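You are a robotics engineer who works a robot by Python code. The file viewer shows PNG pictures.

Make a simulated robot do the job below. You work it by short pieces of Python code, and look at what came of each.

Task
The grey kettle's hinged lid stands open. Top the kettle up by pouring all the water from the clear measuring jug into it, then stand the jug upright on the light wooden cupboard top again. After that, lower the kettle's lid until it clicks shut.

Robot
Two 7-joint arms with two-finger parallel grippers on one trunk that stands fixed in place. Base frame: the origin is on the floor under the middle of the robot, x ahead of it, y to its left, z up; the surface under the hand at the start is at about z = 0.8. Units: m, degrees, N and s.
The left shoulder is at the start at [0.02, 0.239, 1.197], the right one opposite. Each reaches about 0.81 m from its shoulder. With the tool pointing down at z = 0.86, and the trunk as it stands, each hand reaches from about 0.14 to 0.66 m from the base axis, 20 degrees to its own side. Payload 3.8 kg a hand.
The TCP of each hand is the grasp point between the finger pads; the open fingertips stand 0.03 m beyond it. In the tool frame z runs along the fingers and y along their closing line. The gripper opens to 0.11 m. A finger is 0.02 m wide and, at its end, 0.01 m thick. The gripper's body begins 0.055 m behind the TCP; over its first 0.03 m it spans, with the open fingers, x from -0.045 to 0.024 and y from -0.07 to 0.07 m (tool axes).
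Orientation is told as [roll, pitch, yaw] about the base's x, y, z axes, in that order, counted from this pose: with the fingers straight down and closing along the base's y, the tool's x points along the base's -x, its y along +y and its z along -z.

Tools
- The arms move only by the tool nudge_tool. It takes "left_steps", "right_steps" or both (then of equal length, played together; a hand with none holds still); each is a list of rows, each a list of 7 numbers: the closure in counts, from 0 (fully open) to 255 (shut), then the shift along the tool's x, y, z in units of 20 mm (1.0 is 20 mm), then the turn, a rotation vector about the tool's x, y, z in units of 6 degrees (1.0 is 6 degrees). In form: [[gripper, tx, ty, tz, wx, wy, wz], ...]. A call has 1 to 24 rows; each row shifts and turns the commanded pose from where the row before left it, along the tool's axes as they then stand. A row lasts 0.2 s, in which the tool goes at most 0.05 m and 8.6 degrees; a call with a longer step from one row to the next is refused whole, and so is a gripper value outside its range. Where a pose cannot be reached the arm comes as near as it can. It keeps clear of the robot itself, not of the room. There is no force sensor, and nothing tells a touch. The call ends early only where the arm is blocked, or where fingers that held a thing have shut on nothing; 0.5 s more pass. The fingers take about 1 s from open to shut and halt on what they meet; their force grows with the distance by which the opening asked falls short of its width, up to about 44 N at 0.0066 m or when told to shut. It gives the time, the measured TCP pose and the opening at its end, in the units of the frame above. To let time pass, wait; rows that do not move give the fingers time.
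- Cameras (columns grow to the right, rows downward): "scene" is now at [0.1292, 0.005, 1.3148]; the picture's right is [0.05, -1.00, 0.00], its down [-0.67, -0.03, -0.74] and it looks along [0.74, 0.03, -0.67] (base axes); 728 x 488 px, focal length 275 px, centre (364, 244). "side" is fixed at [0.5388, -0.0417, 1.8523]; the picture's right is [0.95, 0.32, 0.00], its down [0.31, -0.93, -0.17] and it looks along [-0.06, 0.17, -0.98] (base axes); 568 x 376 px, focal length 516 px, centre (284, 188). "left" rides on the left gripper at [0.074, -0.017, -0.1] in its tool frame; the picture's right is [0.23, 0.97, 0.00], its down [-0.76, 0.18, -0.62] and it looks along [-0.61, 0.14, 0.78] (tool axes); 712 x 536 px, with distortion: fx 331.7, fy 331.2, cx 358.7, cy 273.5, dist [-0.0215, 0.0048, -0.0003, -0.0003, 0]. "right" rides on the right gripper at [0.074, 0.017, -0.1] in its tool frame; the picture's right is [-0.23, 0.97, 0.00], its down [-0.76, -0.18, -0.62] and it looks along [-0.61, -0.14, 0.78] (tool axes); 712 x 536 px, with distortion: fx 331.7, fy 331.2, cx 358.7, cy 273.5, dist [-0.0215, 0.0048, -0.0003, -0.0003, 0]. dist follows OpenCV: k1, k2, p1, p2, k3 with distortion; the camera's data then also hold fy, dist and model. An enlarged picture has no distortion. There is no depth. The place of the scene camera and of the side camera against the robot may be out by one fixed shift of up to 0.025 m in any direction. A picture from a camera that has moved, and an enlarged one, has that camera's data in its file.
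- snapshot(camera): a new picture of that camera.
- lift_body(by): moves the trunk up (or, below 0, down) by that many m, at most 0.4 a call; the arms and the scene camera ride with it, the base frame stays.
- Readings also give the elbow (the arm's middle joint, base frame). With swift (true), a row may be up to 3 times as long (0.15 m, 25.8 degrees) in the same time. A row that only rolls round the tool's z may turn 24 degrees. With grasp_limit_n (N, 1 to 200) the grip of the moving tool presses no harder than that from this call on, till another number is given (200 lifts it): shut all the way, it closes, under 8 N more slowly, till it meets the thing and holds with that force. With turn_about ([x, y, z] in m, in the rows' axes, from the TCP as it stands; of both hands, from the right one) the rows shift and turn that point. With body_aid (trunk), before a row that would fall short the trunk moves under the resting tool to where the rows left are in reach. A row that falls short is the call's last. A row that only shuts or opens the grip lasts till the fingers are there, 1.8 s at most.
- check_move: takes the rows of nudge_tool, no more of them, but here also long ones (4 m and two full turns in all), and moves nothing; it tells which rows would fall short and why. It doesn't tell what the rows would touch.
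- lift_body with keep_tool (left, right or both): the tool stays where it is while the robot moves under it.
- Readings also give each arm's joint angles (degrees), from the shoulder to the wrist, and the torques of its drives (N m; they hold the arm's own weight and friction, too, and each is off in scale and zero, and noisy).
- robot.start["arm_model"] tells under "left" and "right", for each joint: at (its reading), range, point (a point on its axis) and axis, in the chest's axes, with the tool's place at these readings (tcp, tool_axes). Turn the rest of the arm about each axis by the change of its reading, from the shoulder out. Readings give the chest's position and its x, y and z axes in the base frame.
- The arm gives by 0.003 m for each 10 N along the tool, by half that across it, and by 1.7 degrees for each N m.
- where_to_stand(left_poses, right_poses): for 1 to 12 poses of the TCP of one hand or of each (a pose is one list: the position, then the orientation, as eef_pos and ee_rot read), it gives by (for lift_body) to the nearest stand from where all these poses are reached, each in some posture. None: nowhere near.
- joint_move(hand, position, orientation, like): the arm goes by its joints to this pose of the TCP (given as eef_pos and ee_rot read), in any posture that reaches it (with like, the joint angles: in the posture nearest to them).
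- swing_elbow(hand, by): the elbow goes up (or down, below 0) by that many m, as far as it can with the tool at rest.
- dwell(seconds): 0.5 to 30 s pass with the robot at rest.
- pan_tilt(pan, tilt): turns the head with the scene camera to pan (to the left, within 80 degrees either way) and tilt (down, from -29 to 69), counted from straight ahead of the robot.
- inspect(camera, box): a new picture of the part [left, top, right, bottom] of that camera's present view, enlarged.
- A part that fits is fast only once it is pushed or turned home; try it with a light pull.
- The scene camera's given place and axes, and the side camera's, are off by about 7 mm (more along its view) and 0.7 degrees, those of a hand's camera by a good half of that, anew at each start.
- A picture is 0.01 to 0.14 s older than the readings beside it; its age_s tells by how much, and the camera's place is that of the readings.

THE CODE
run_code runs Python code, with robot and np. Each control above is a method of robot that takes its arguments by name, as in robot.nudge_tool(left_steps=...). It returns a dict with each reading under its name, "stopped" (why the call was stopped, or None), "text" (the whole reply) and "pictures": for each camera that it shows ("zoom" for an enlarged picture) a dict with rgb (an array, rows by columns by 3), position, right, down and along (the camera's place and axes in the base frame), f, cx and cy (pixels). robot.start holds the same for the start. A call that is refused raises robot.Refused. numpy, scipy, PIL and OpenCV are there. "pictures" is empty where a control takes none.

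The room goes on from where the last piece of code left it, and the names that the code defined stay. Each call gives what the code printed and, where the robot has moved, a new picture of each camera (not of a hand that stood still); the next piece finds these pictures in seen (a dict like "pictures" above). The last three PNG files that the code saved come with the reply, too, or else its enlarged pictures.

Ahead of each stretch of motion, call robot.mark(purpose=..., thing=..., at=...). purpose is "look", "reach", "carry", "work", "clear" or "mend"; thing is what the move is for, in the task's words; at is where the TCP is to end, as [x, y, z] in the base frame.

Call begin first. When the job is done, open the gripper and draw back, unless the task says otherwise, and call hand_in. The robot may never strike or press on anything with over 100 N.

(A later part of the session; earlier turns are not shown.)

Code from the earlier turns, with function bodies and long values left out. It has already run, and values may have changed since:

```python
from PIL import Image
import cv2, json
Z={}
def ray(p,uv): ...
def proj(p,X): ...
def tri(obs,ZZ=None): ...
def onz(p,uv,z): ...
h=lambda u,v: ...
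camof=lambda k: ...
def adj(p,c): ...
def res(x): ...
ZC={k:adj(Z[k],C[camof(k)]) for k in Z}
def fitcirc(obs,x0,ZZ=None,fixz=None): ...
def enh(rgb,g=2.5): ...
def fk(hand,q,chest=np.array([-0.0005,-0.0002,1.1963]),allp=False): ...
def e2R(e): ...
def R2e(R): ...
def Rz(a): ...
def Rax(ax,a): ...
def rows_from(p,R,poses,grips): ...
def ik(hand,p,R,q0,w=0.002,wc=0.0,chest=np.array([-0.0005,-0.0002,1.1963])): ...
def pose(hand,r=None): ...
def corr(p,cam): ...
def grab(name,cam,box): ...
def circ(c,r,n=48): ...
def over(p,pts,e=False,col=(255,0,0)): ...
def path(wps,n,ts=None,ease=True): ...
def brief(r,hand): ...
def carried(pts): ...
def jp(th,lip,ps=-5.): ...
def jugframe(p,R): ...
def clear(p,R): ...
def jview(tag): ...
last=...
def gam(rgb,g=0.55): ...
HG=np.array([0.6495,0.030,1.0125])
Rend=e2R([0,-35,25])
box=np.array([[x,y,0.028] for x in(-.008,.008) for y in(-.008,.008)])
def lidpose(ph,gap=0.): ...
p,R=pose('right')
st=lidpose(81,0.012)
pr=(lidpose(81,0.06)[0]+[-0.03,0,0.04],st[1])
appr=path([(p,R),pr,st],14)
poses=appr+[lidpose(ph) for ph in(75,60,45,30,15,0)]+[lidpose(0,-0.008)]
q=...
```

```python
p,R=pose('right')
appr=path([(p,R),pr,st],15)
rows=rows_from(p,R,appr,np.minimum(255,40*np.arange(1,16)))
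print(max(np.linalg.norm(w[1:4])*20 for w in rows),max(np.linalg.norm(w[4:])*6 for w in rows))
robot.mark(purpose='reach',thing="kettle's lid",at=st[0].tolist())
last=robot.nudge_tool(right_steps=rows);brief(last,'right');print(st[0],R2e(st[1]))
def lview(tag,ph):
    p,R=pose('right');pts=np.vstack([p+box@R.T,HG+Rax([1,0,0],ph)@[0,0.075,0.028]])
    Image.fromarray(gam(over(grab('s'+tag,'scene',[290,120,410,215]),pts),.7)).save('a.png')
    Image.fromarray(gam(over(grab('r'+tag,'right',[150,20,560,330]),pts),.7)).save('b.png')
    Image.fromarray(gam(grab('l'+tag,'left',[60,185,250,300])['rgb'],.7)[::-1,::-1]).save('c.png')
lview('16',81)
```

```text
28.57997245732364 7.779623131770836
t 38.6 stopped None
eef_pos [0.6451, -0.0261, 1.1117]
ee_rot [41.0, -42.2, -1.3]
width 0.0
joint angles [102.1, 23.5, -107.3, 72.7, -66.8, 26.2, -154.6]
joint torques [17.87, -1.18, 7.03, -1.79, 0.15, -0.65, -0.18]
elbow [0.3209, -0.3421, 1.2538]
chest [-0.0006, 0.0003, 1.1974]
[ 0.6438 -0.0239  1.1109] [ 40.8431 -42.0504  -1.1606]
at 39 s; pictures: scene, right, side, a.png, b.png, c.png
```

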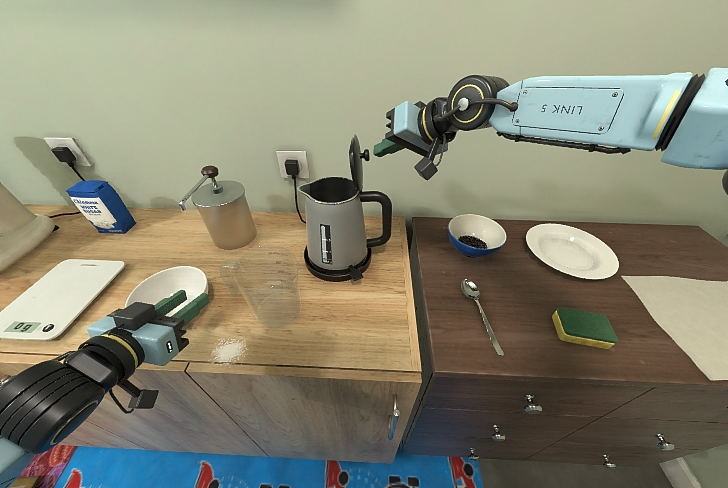

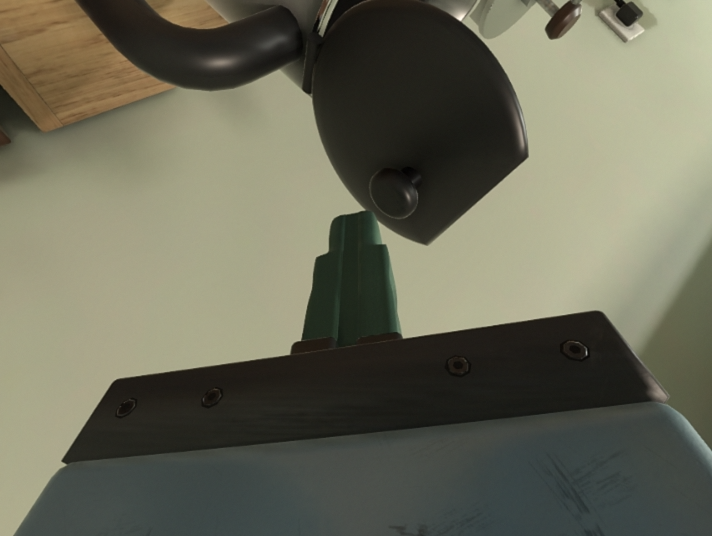

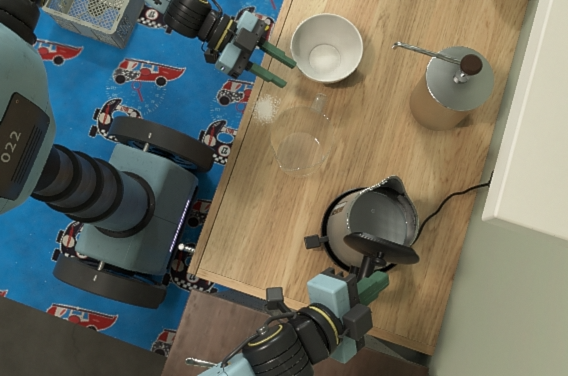

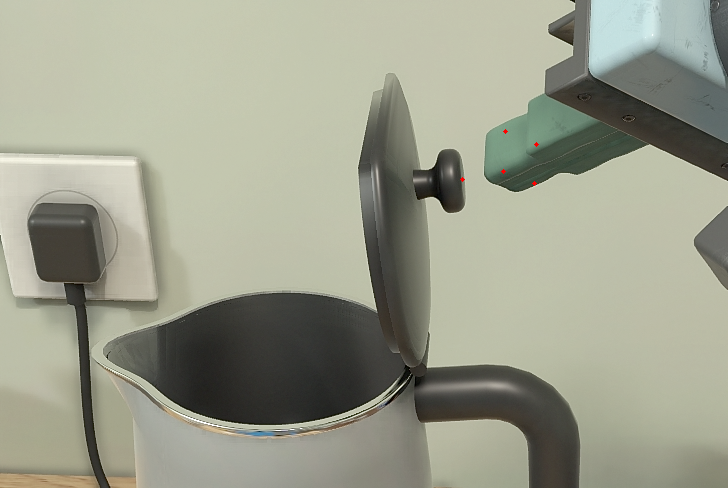

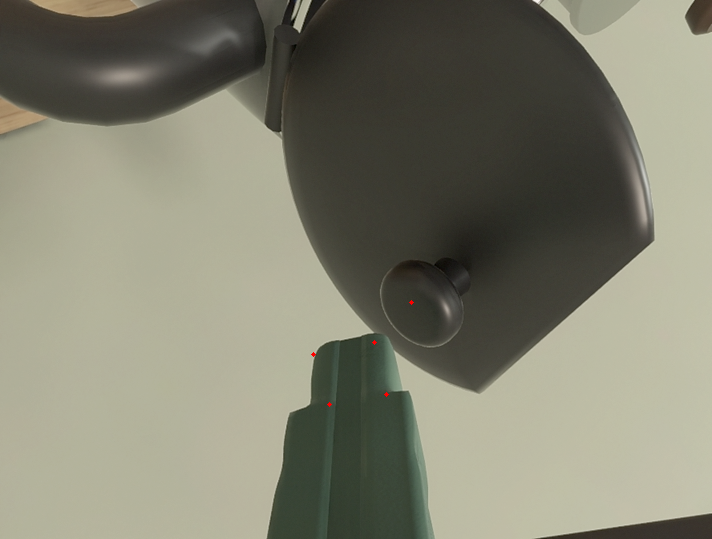

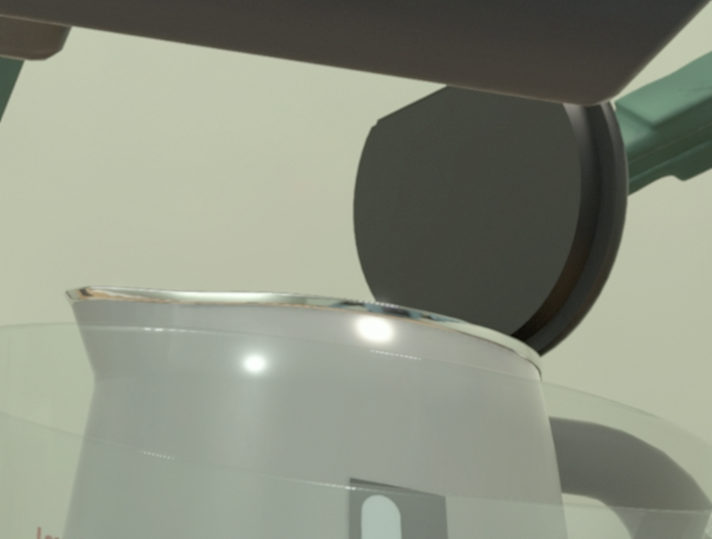

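```python
wps=[st]+[lidpose(ph) for ph in np.linspace(81,0,10)]+[lidpose(0,-0.002)]
ps=path(wps,20)
rows=rows_from(*st,ps,255)
c=robot.check_move(right_steps=rows);print(c['text']);assert c['text'].startswith('every')
robot.mark(purpose='work',thing="kettle's lid",at=ps[-1][0].tolist())
last=robot.nudge_tool(right_steps=rows);brief(last,'right');print(ps[-1][0],R2e(ps[-1][1]))
lview('17',0)
```

```text
every row is in reach
t 42.8 stopped None
eef_pos [0.6416, 0.1012, 1.0729]
ee_rot [-0.4, -35.4, 25.2]
width 0.0
joint angles [104.9, -12.5, -120.5, 41.6, -71.8, 48.2, -150.4]
joint torques [12.96, 0.75, 2.49, -4.27, -0.06, 0.27, -0.11]
elbow [0.322, -0.1439, 1.2619]
chest [-0.0005, -0.0001, 1.196]
[0.6409 0.101  1.068 ] [ -0. -35.  25.]
at 43 s; pictures: scene, right, side, a.png, b.png, c.png
```

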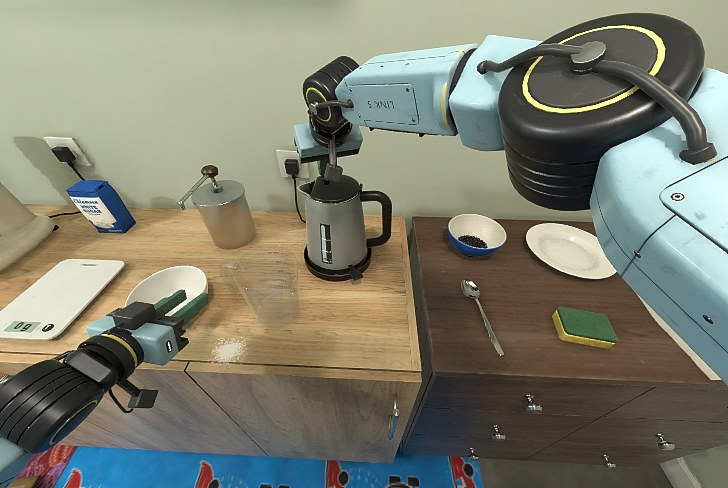

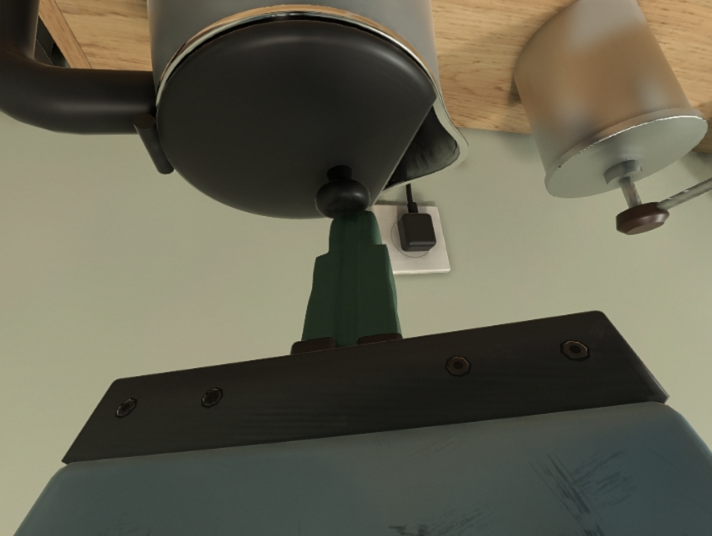

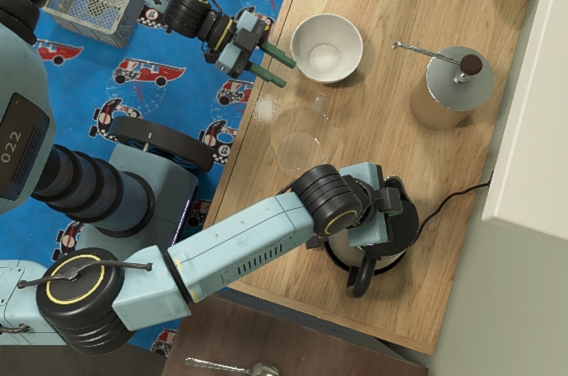

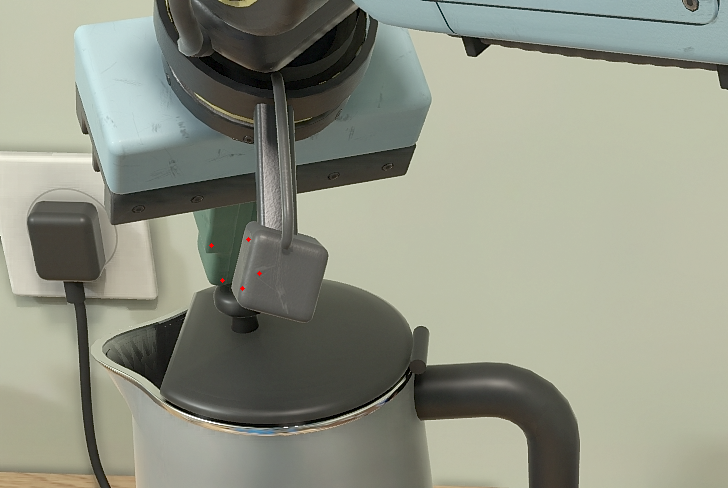

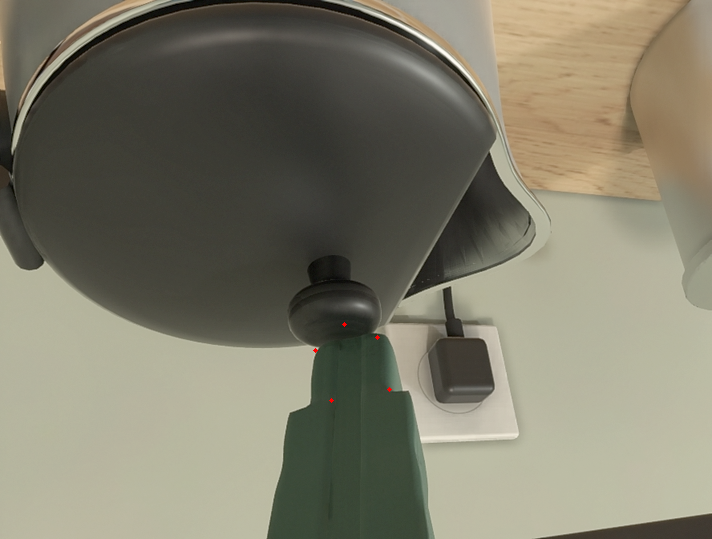

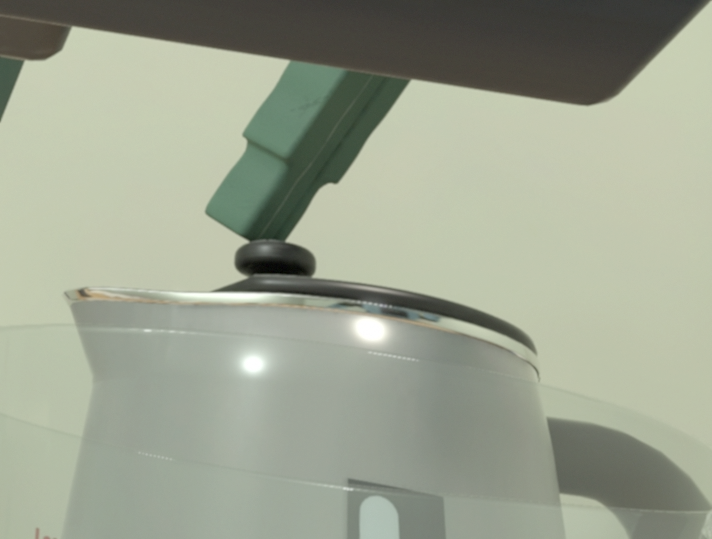

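```python
p,R=pose('right');tg=p+[0,0,-0.005]
robot.mark(purpose='work',thing="kettle's lid",at=tg.tolist())
last=robot.nudge_tool(right_steps=rows_from(p,R,path([(p,R),(tg,R)],3),255));brief(last,'right')
lview('18',0)
```

```text
t 43.5 stopped None
eef_pos [0.6414, 0.101, 1.0727]
ee_rot [-0.3, -35.8, 25.3]
width 0.0
joint angles [105.0, -12.1, -120.6, 42.3, -72.2, 47.5, -149.9]
joint torques [9.16, 1.6, 0.06, -1.32, 0.29, 1.29, -0.09]
elbow [0.3237, -0.1451, 1.2642]
chest [-0.0006, -0.0007, 1.1952]
at 44 s; pictures: scene, side, a.png, b.png, c.png
```

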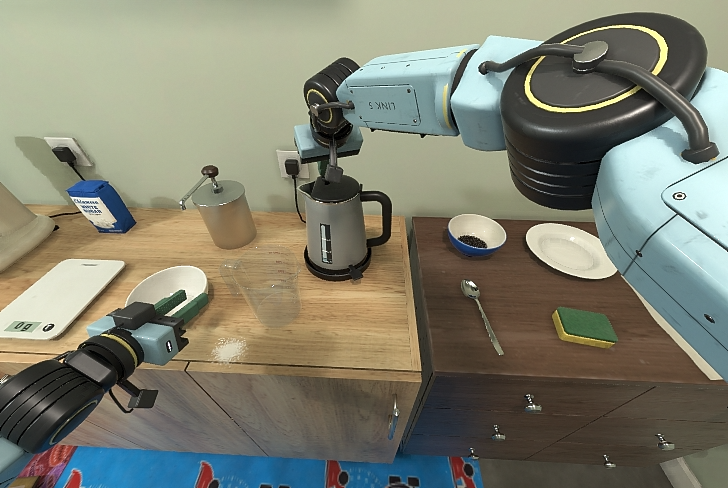

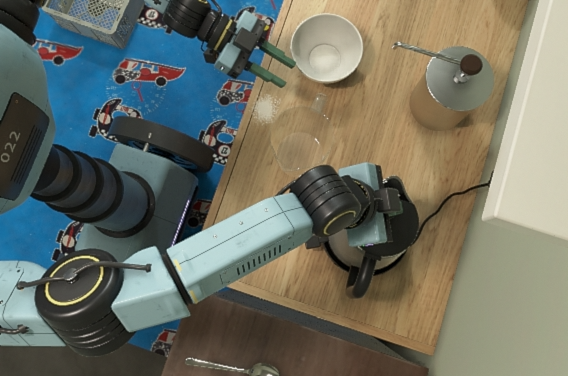

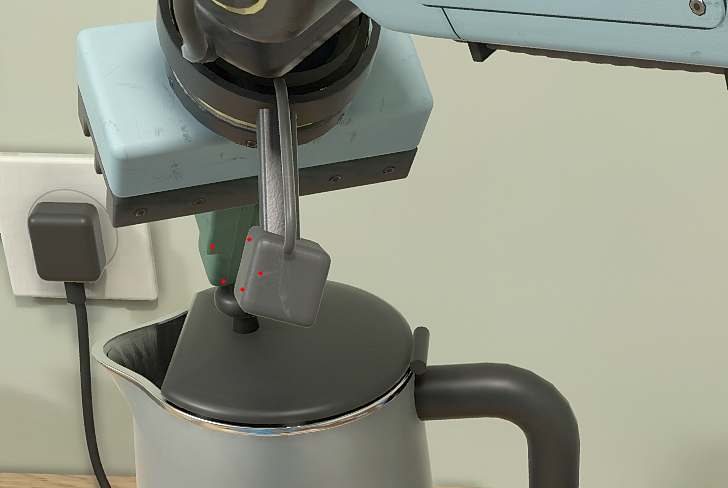

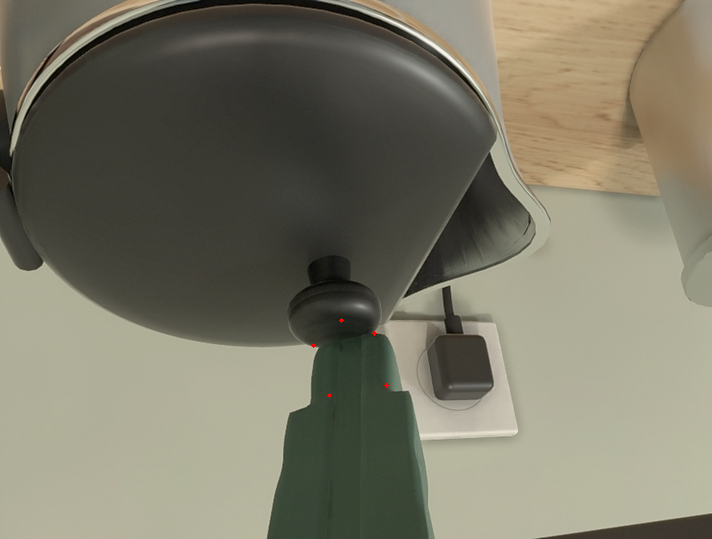

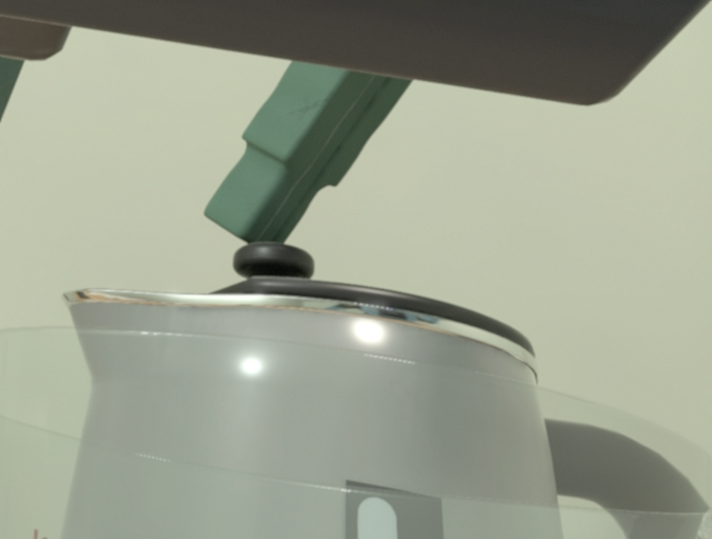

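```python
p,R=pose('right')
out=np.array([0.53,-0.06,1.19])
ps=path([(p,R),(p+[-0.006,-0.004,0.045],R),(out,e2R([0,-35,10]))],11)
gr=[255,255,255,255,200,140,80,20,0,0,0]
lrows=[[float(g),0,0,0,0,0,0] for g in (140,100,60,20,0,0,0,0,0,0,0)]
rows=rows_from(p,R,ps,gr)
c=robot.check_move(right_steps=rows,left_steps=lrows);print(c['text']);assert c['text'].startswith('every')
robot.mark(purpose='clear',thing="kettle's lid",at=out.tolist())
last=robot.nudge_tool(right_steps=rows,left_steps=lrows);brief(last,'right');brief(last,'left')
Image.fromarray(np.vstack([gam(grab('s19','scene',[290,120,410,215])['rgb'],.7),grab('s20','scene',[270,125,420,290])['rgb']])).save('a.png')
Image.fromarray(grab('s21','scene',[170,190,420,365])['rgb']).save('b.png')
Image.fromarray(gam(grab('l19','left',[60,185,250,300])['rgb'],.7)[::-1,::-1]).save('c.png')
```

```text
every row is in reach
t 46.3 stopped None
eef_pos [0.5327, -0.0607, 1.1824]
ee_rot [0.1, -34.3, 10.1]
width 0.1099
joint angles [134.8, 18.1, -124.3, 96.1, -79.5, 53.1, -117.0]
joint torques [13.31, -0.29, 5.44, -5.51, -0.14, 0.09, -0.23]
elbow [0.2555, -0.3142, 1.4067]
chest [-0.0001, -0.0004, 1.1962]
t 46.3 stopped None
eef_pos [0.3829, 0.3198, 0.9313]
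ee_rot [-1.9, -69.8, -5.5]
width 0.11
joint angles [-29.0, 41.4, 5.2, 135.1, 8.7, -34.1, 32.7]
joint torques [2.24, 7.7, 3.08, 3.6, -0.41, 0.77, 0.0]
elbow [-0.0732, 0.4523, 0.9708]
chest [-0.0001, -0.0004, 1.1962]
at 46 s; pictures: scene, right, left, side, a.png, b.png, c.png
```

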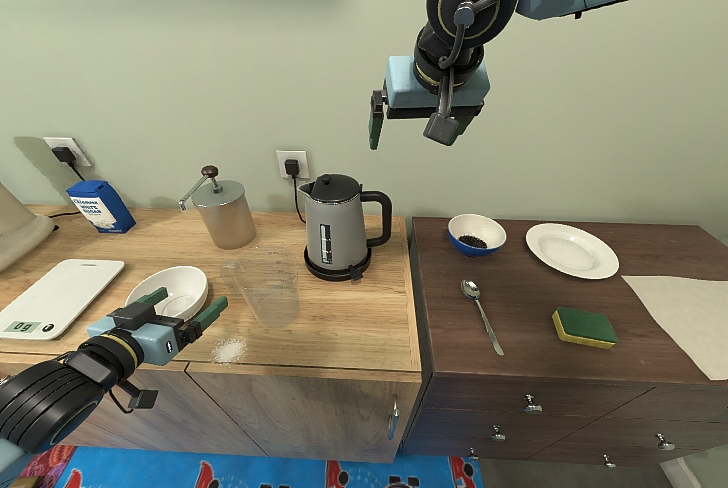

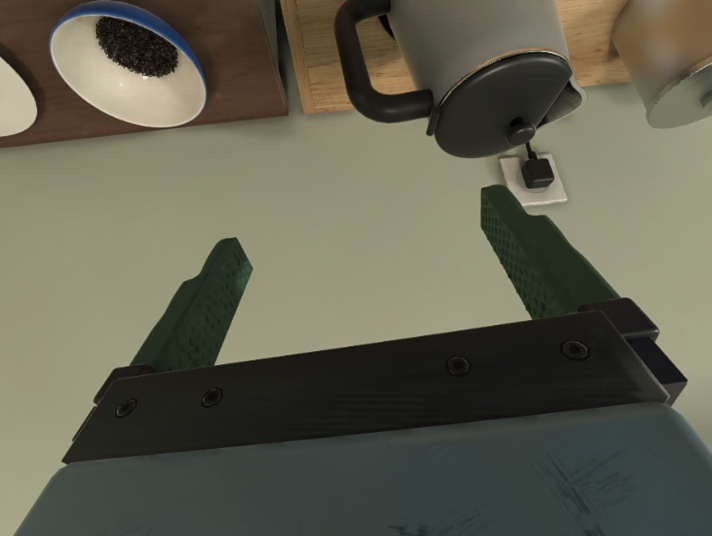

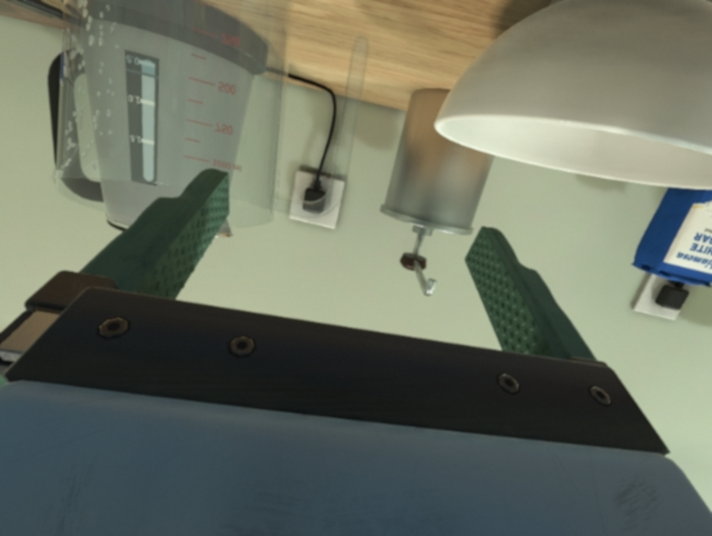

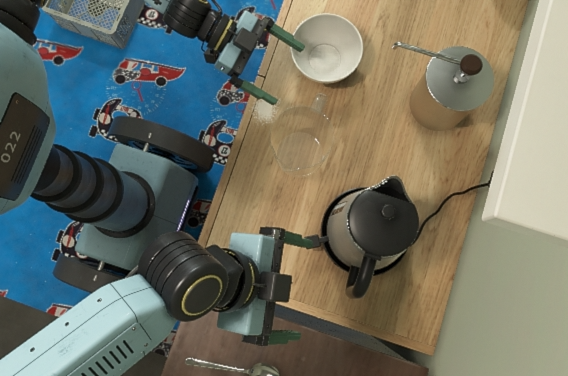

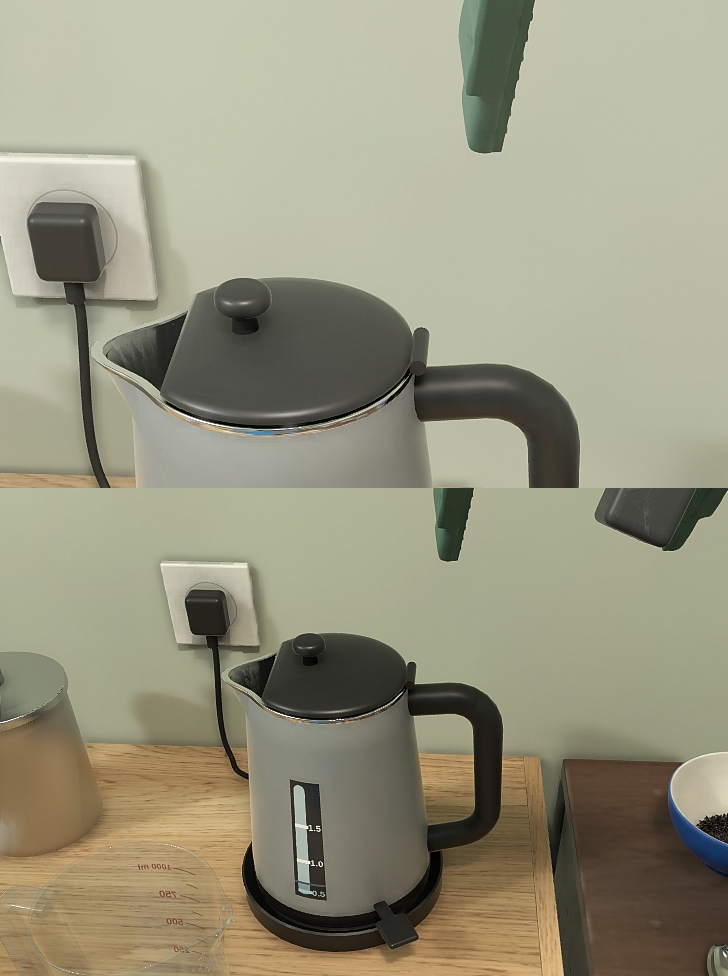

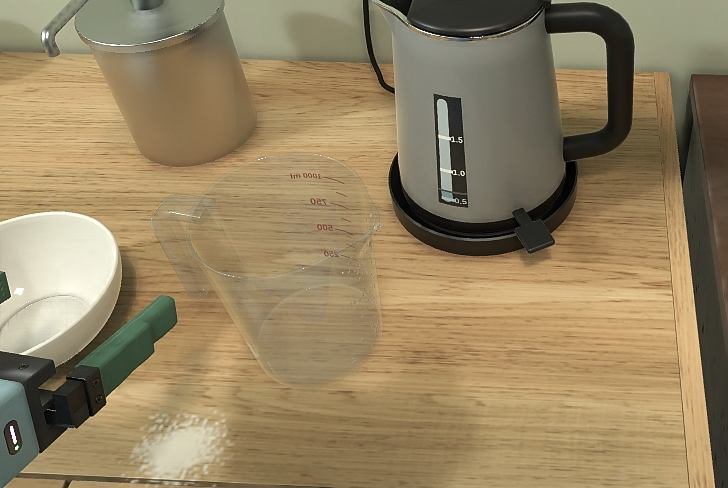

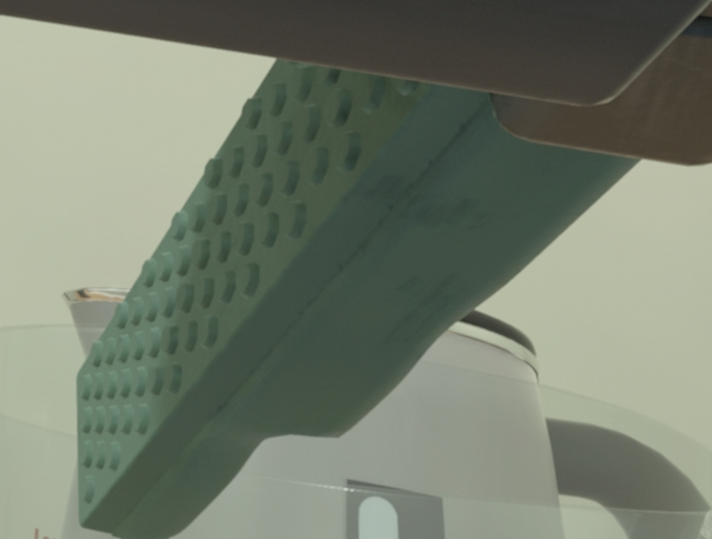

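```python
Image.fromarray(gam(grab('r22','right',[415,35,600,170])['rgb'],.6)[::-1,::-1]).save('a.png')
Image.fromarray(gam(grab('d22','side',[295,165,445,305])['rgb'],.8)).save('b.png')
a=[cv2.resize(gam(Z[k]['rgb'],.6)[340:450,120:440],None,fx=3,fy=3,interpolation=cv2.INTER_CUBIC) for k in('s18','s19')]
Image.fromarray(np.vstack(a)).save('c.png')
o,d=ray(ZC['s19'],(243,298));X=o+d*(0.6495-o[0])/d[0];print(X)
o,d=ray(ZC['s19'],(161,397));X=o+d*(0.6105-o[0])/d[0];print(X)
```

```text
[0.6495 0.105  1.0364]
[0.6105 0.1351 1.0118]
at 46 s; pictures: a.png, b.png, c.png
```

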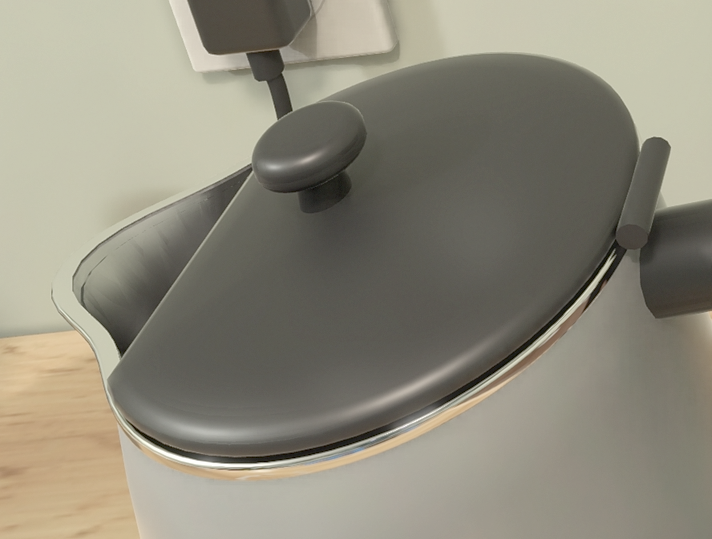

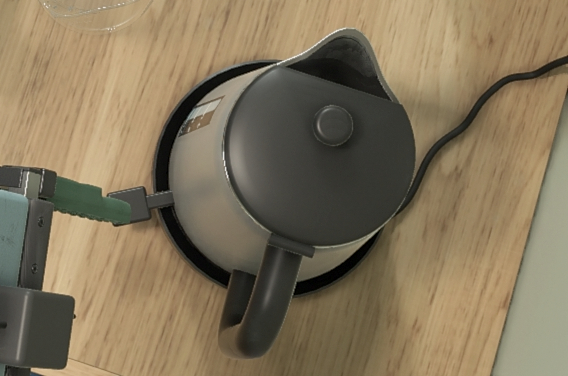

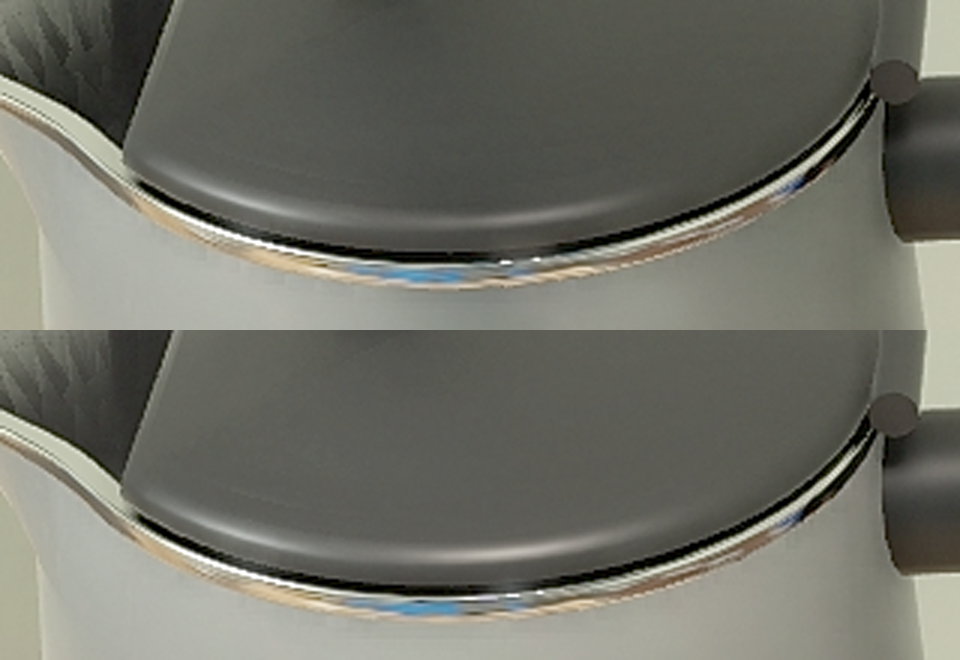

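Request:
hand_in()

```text
Handed in.
```

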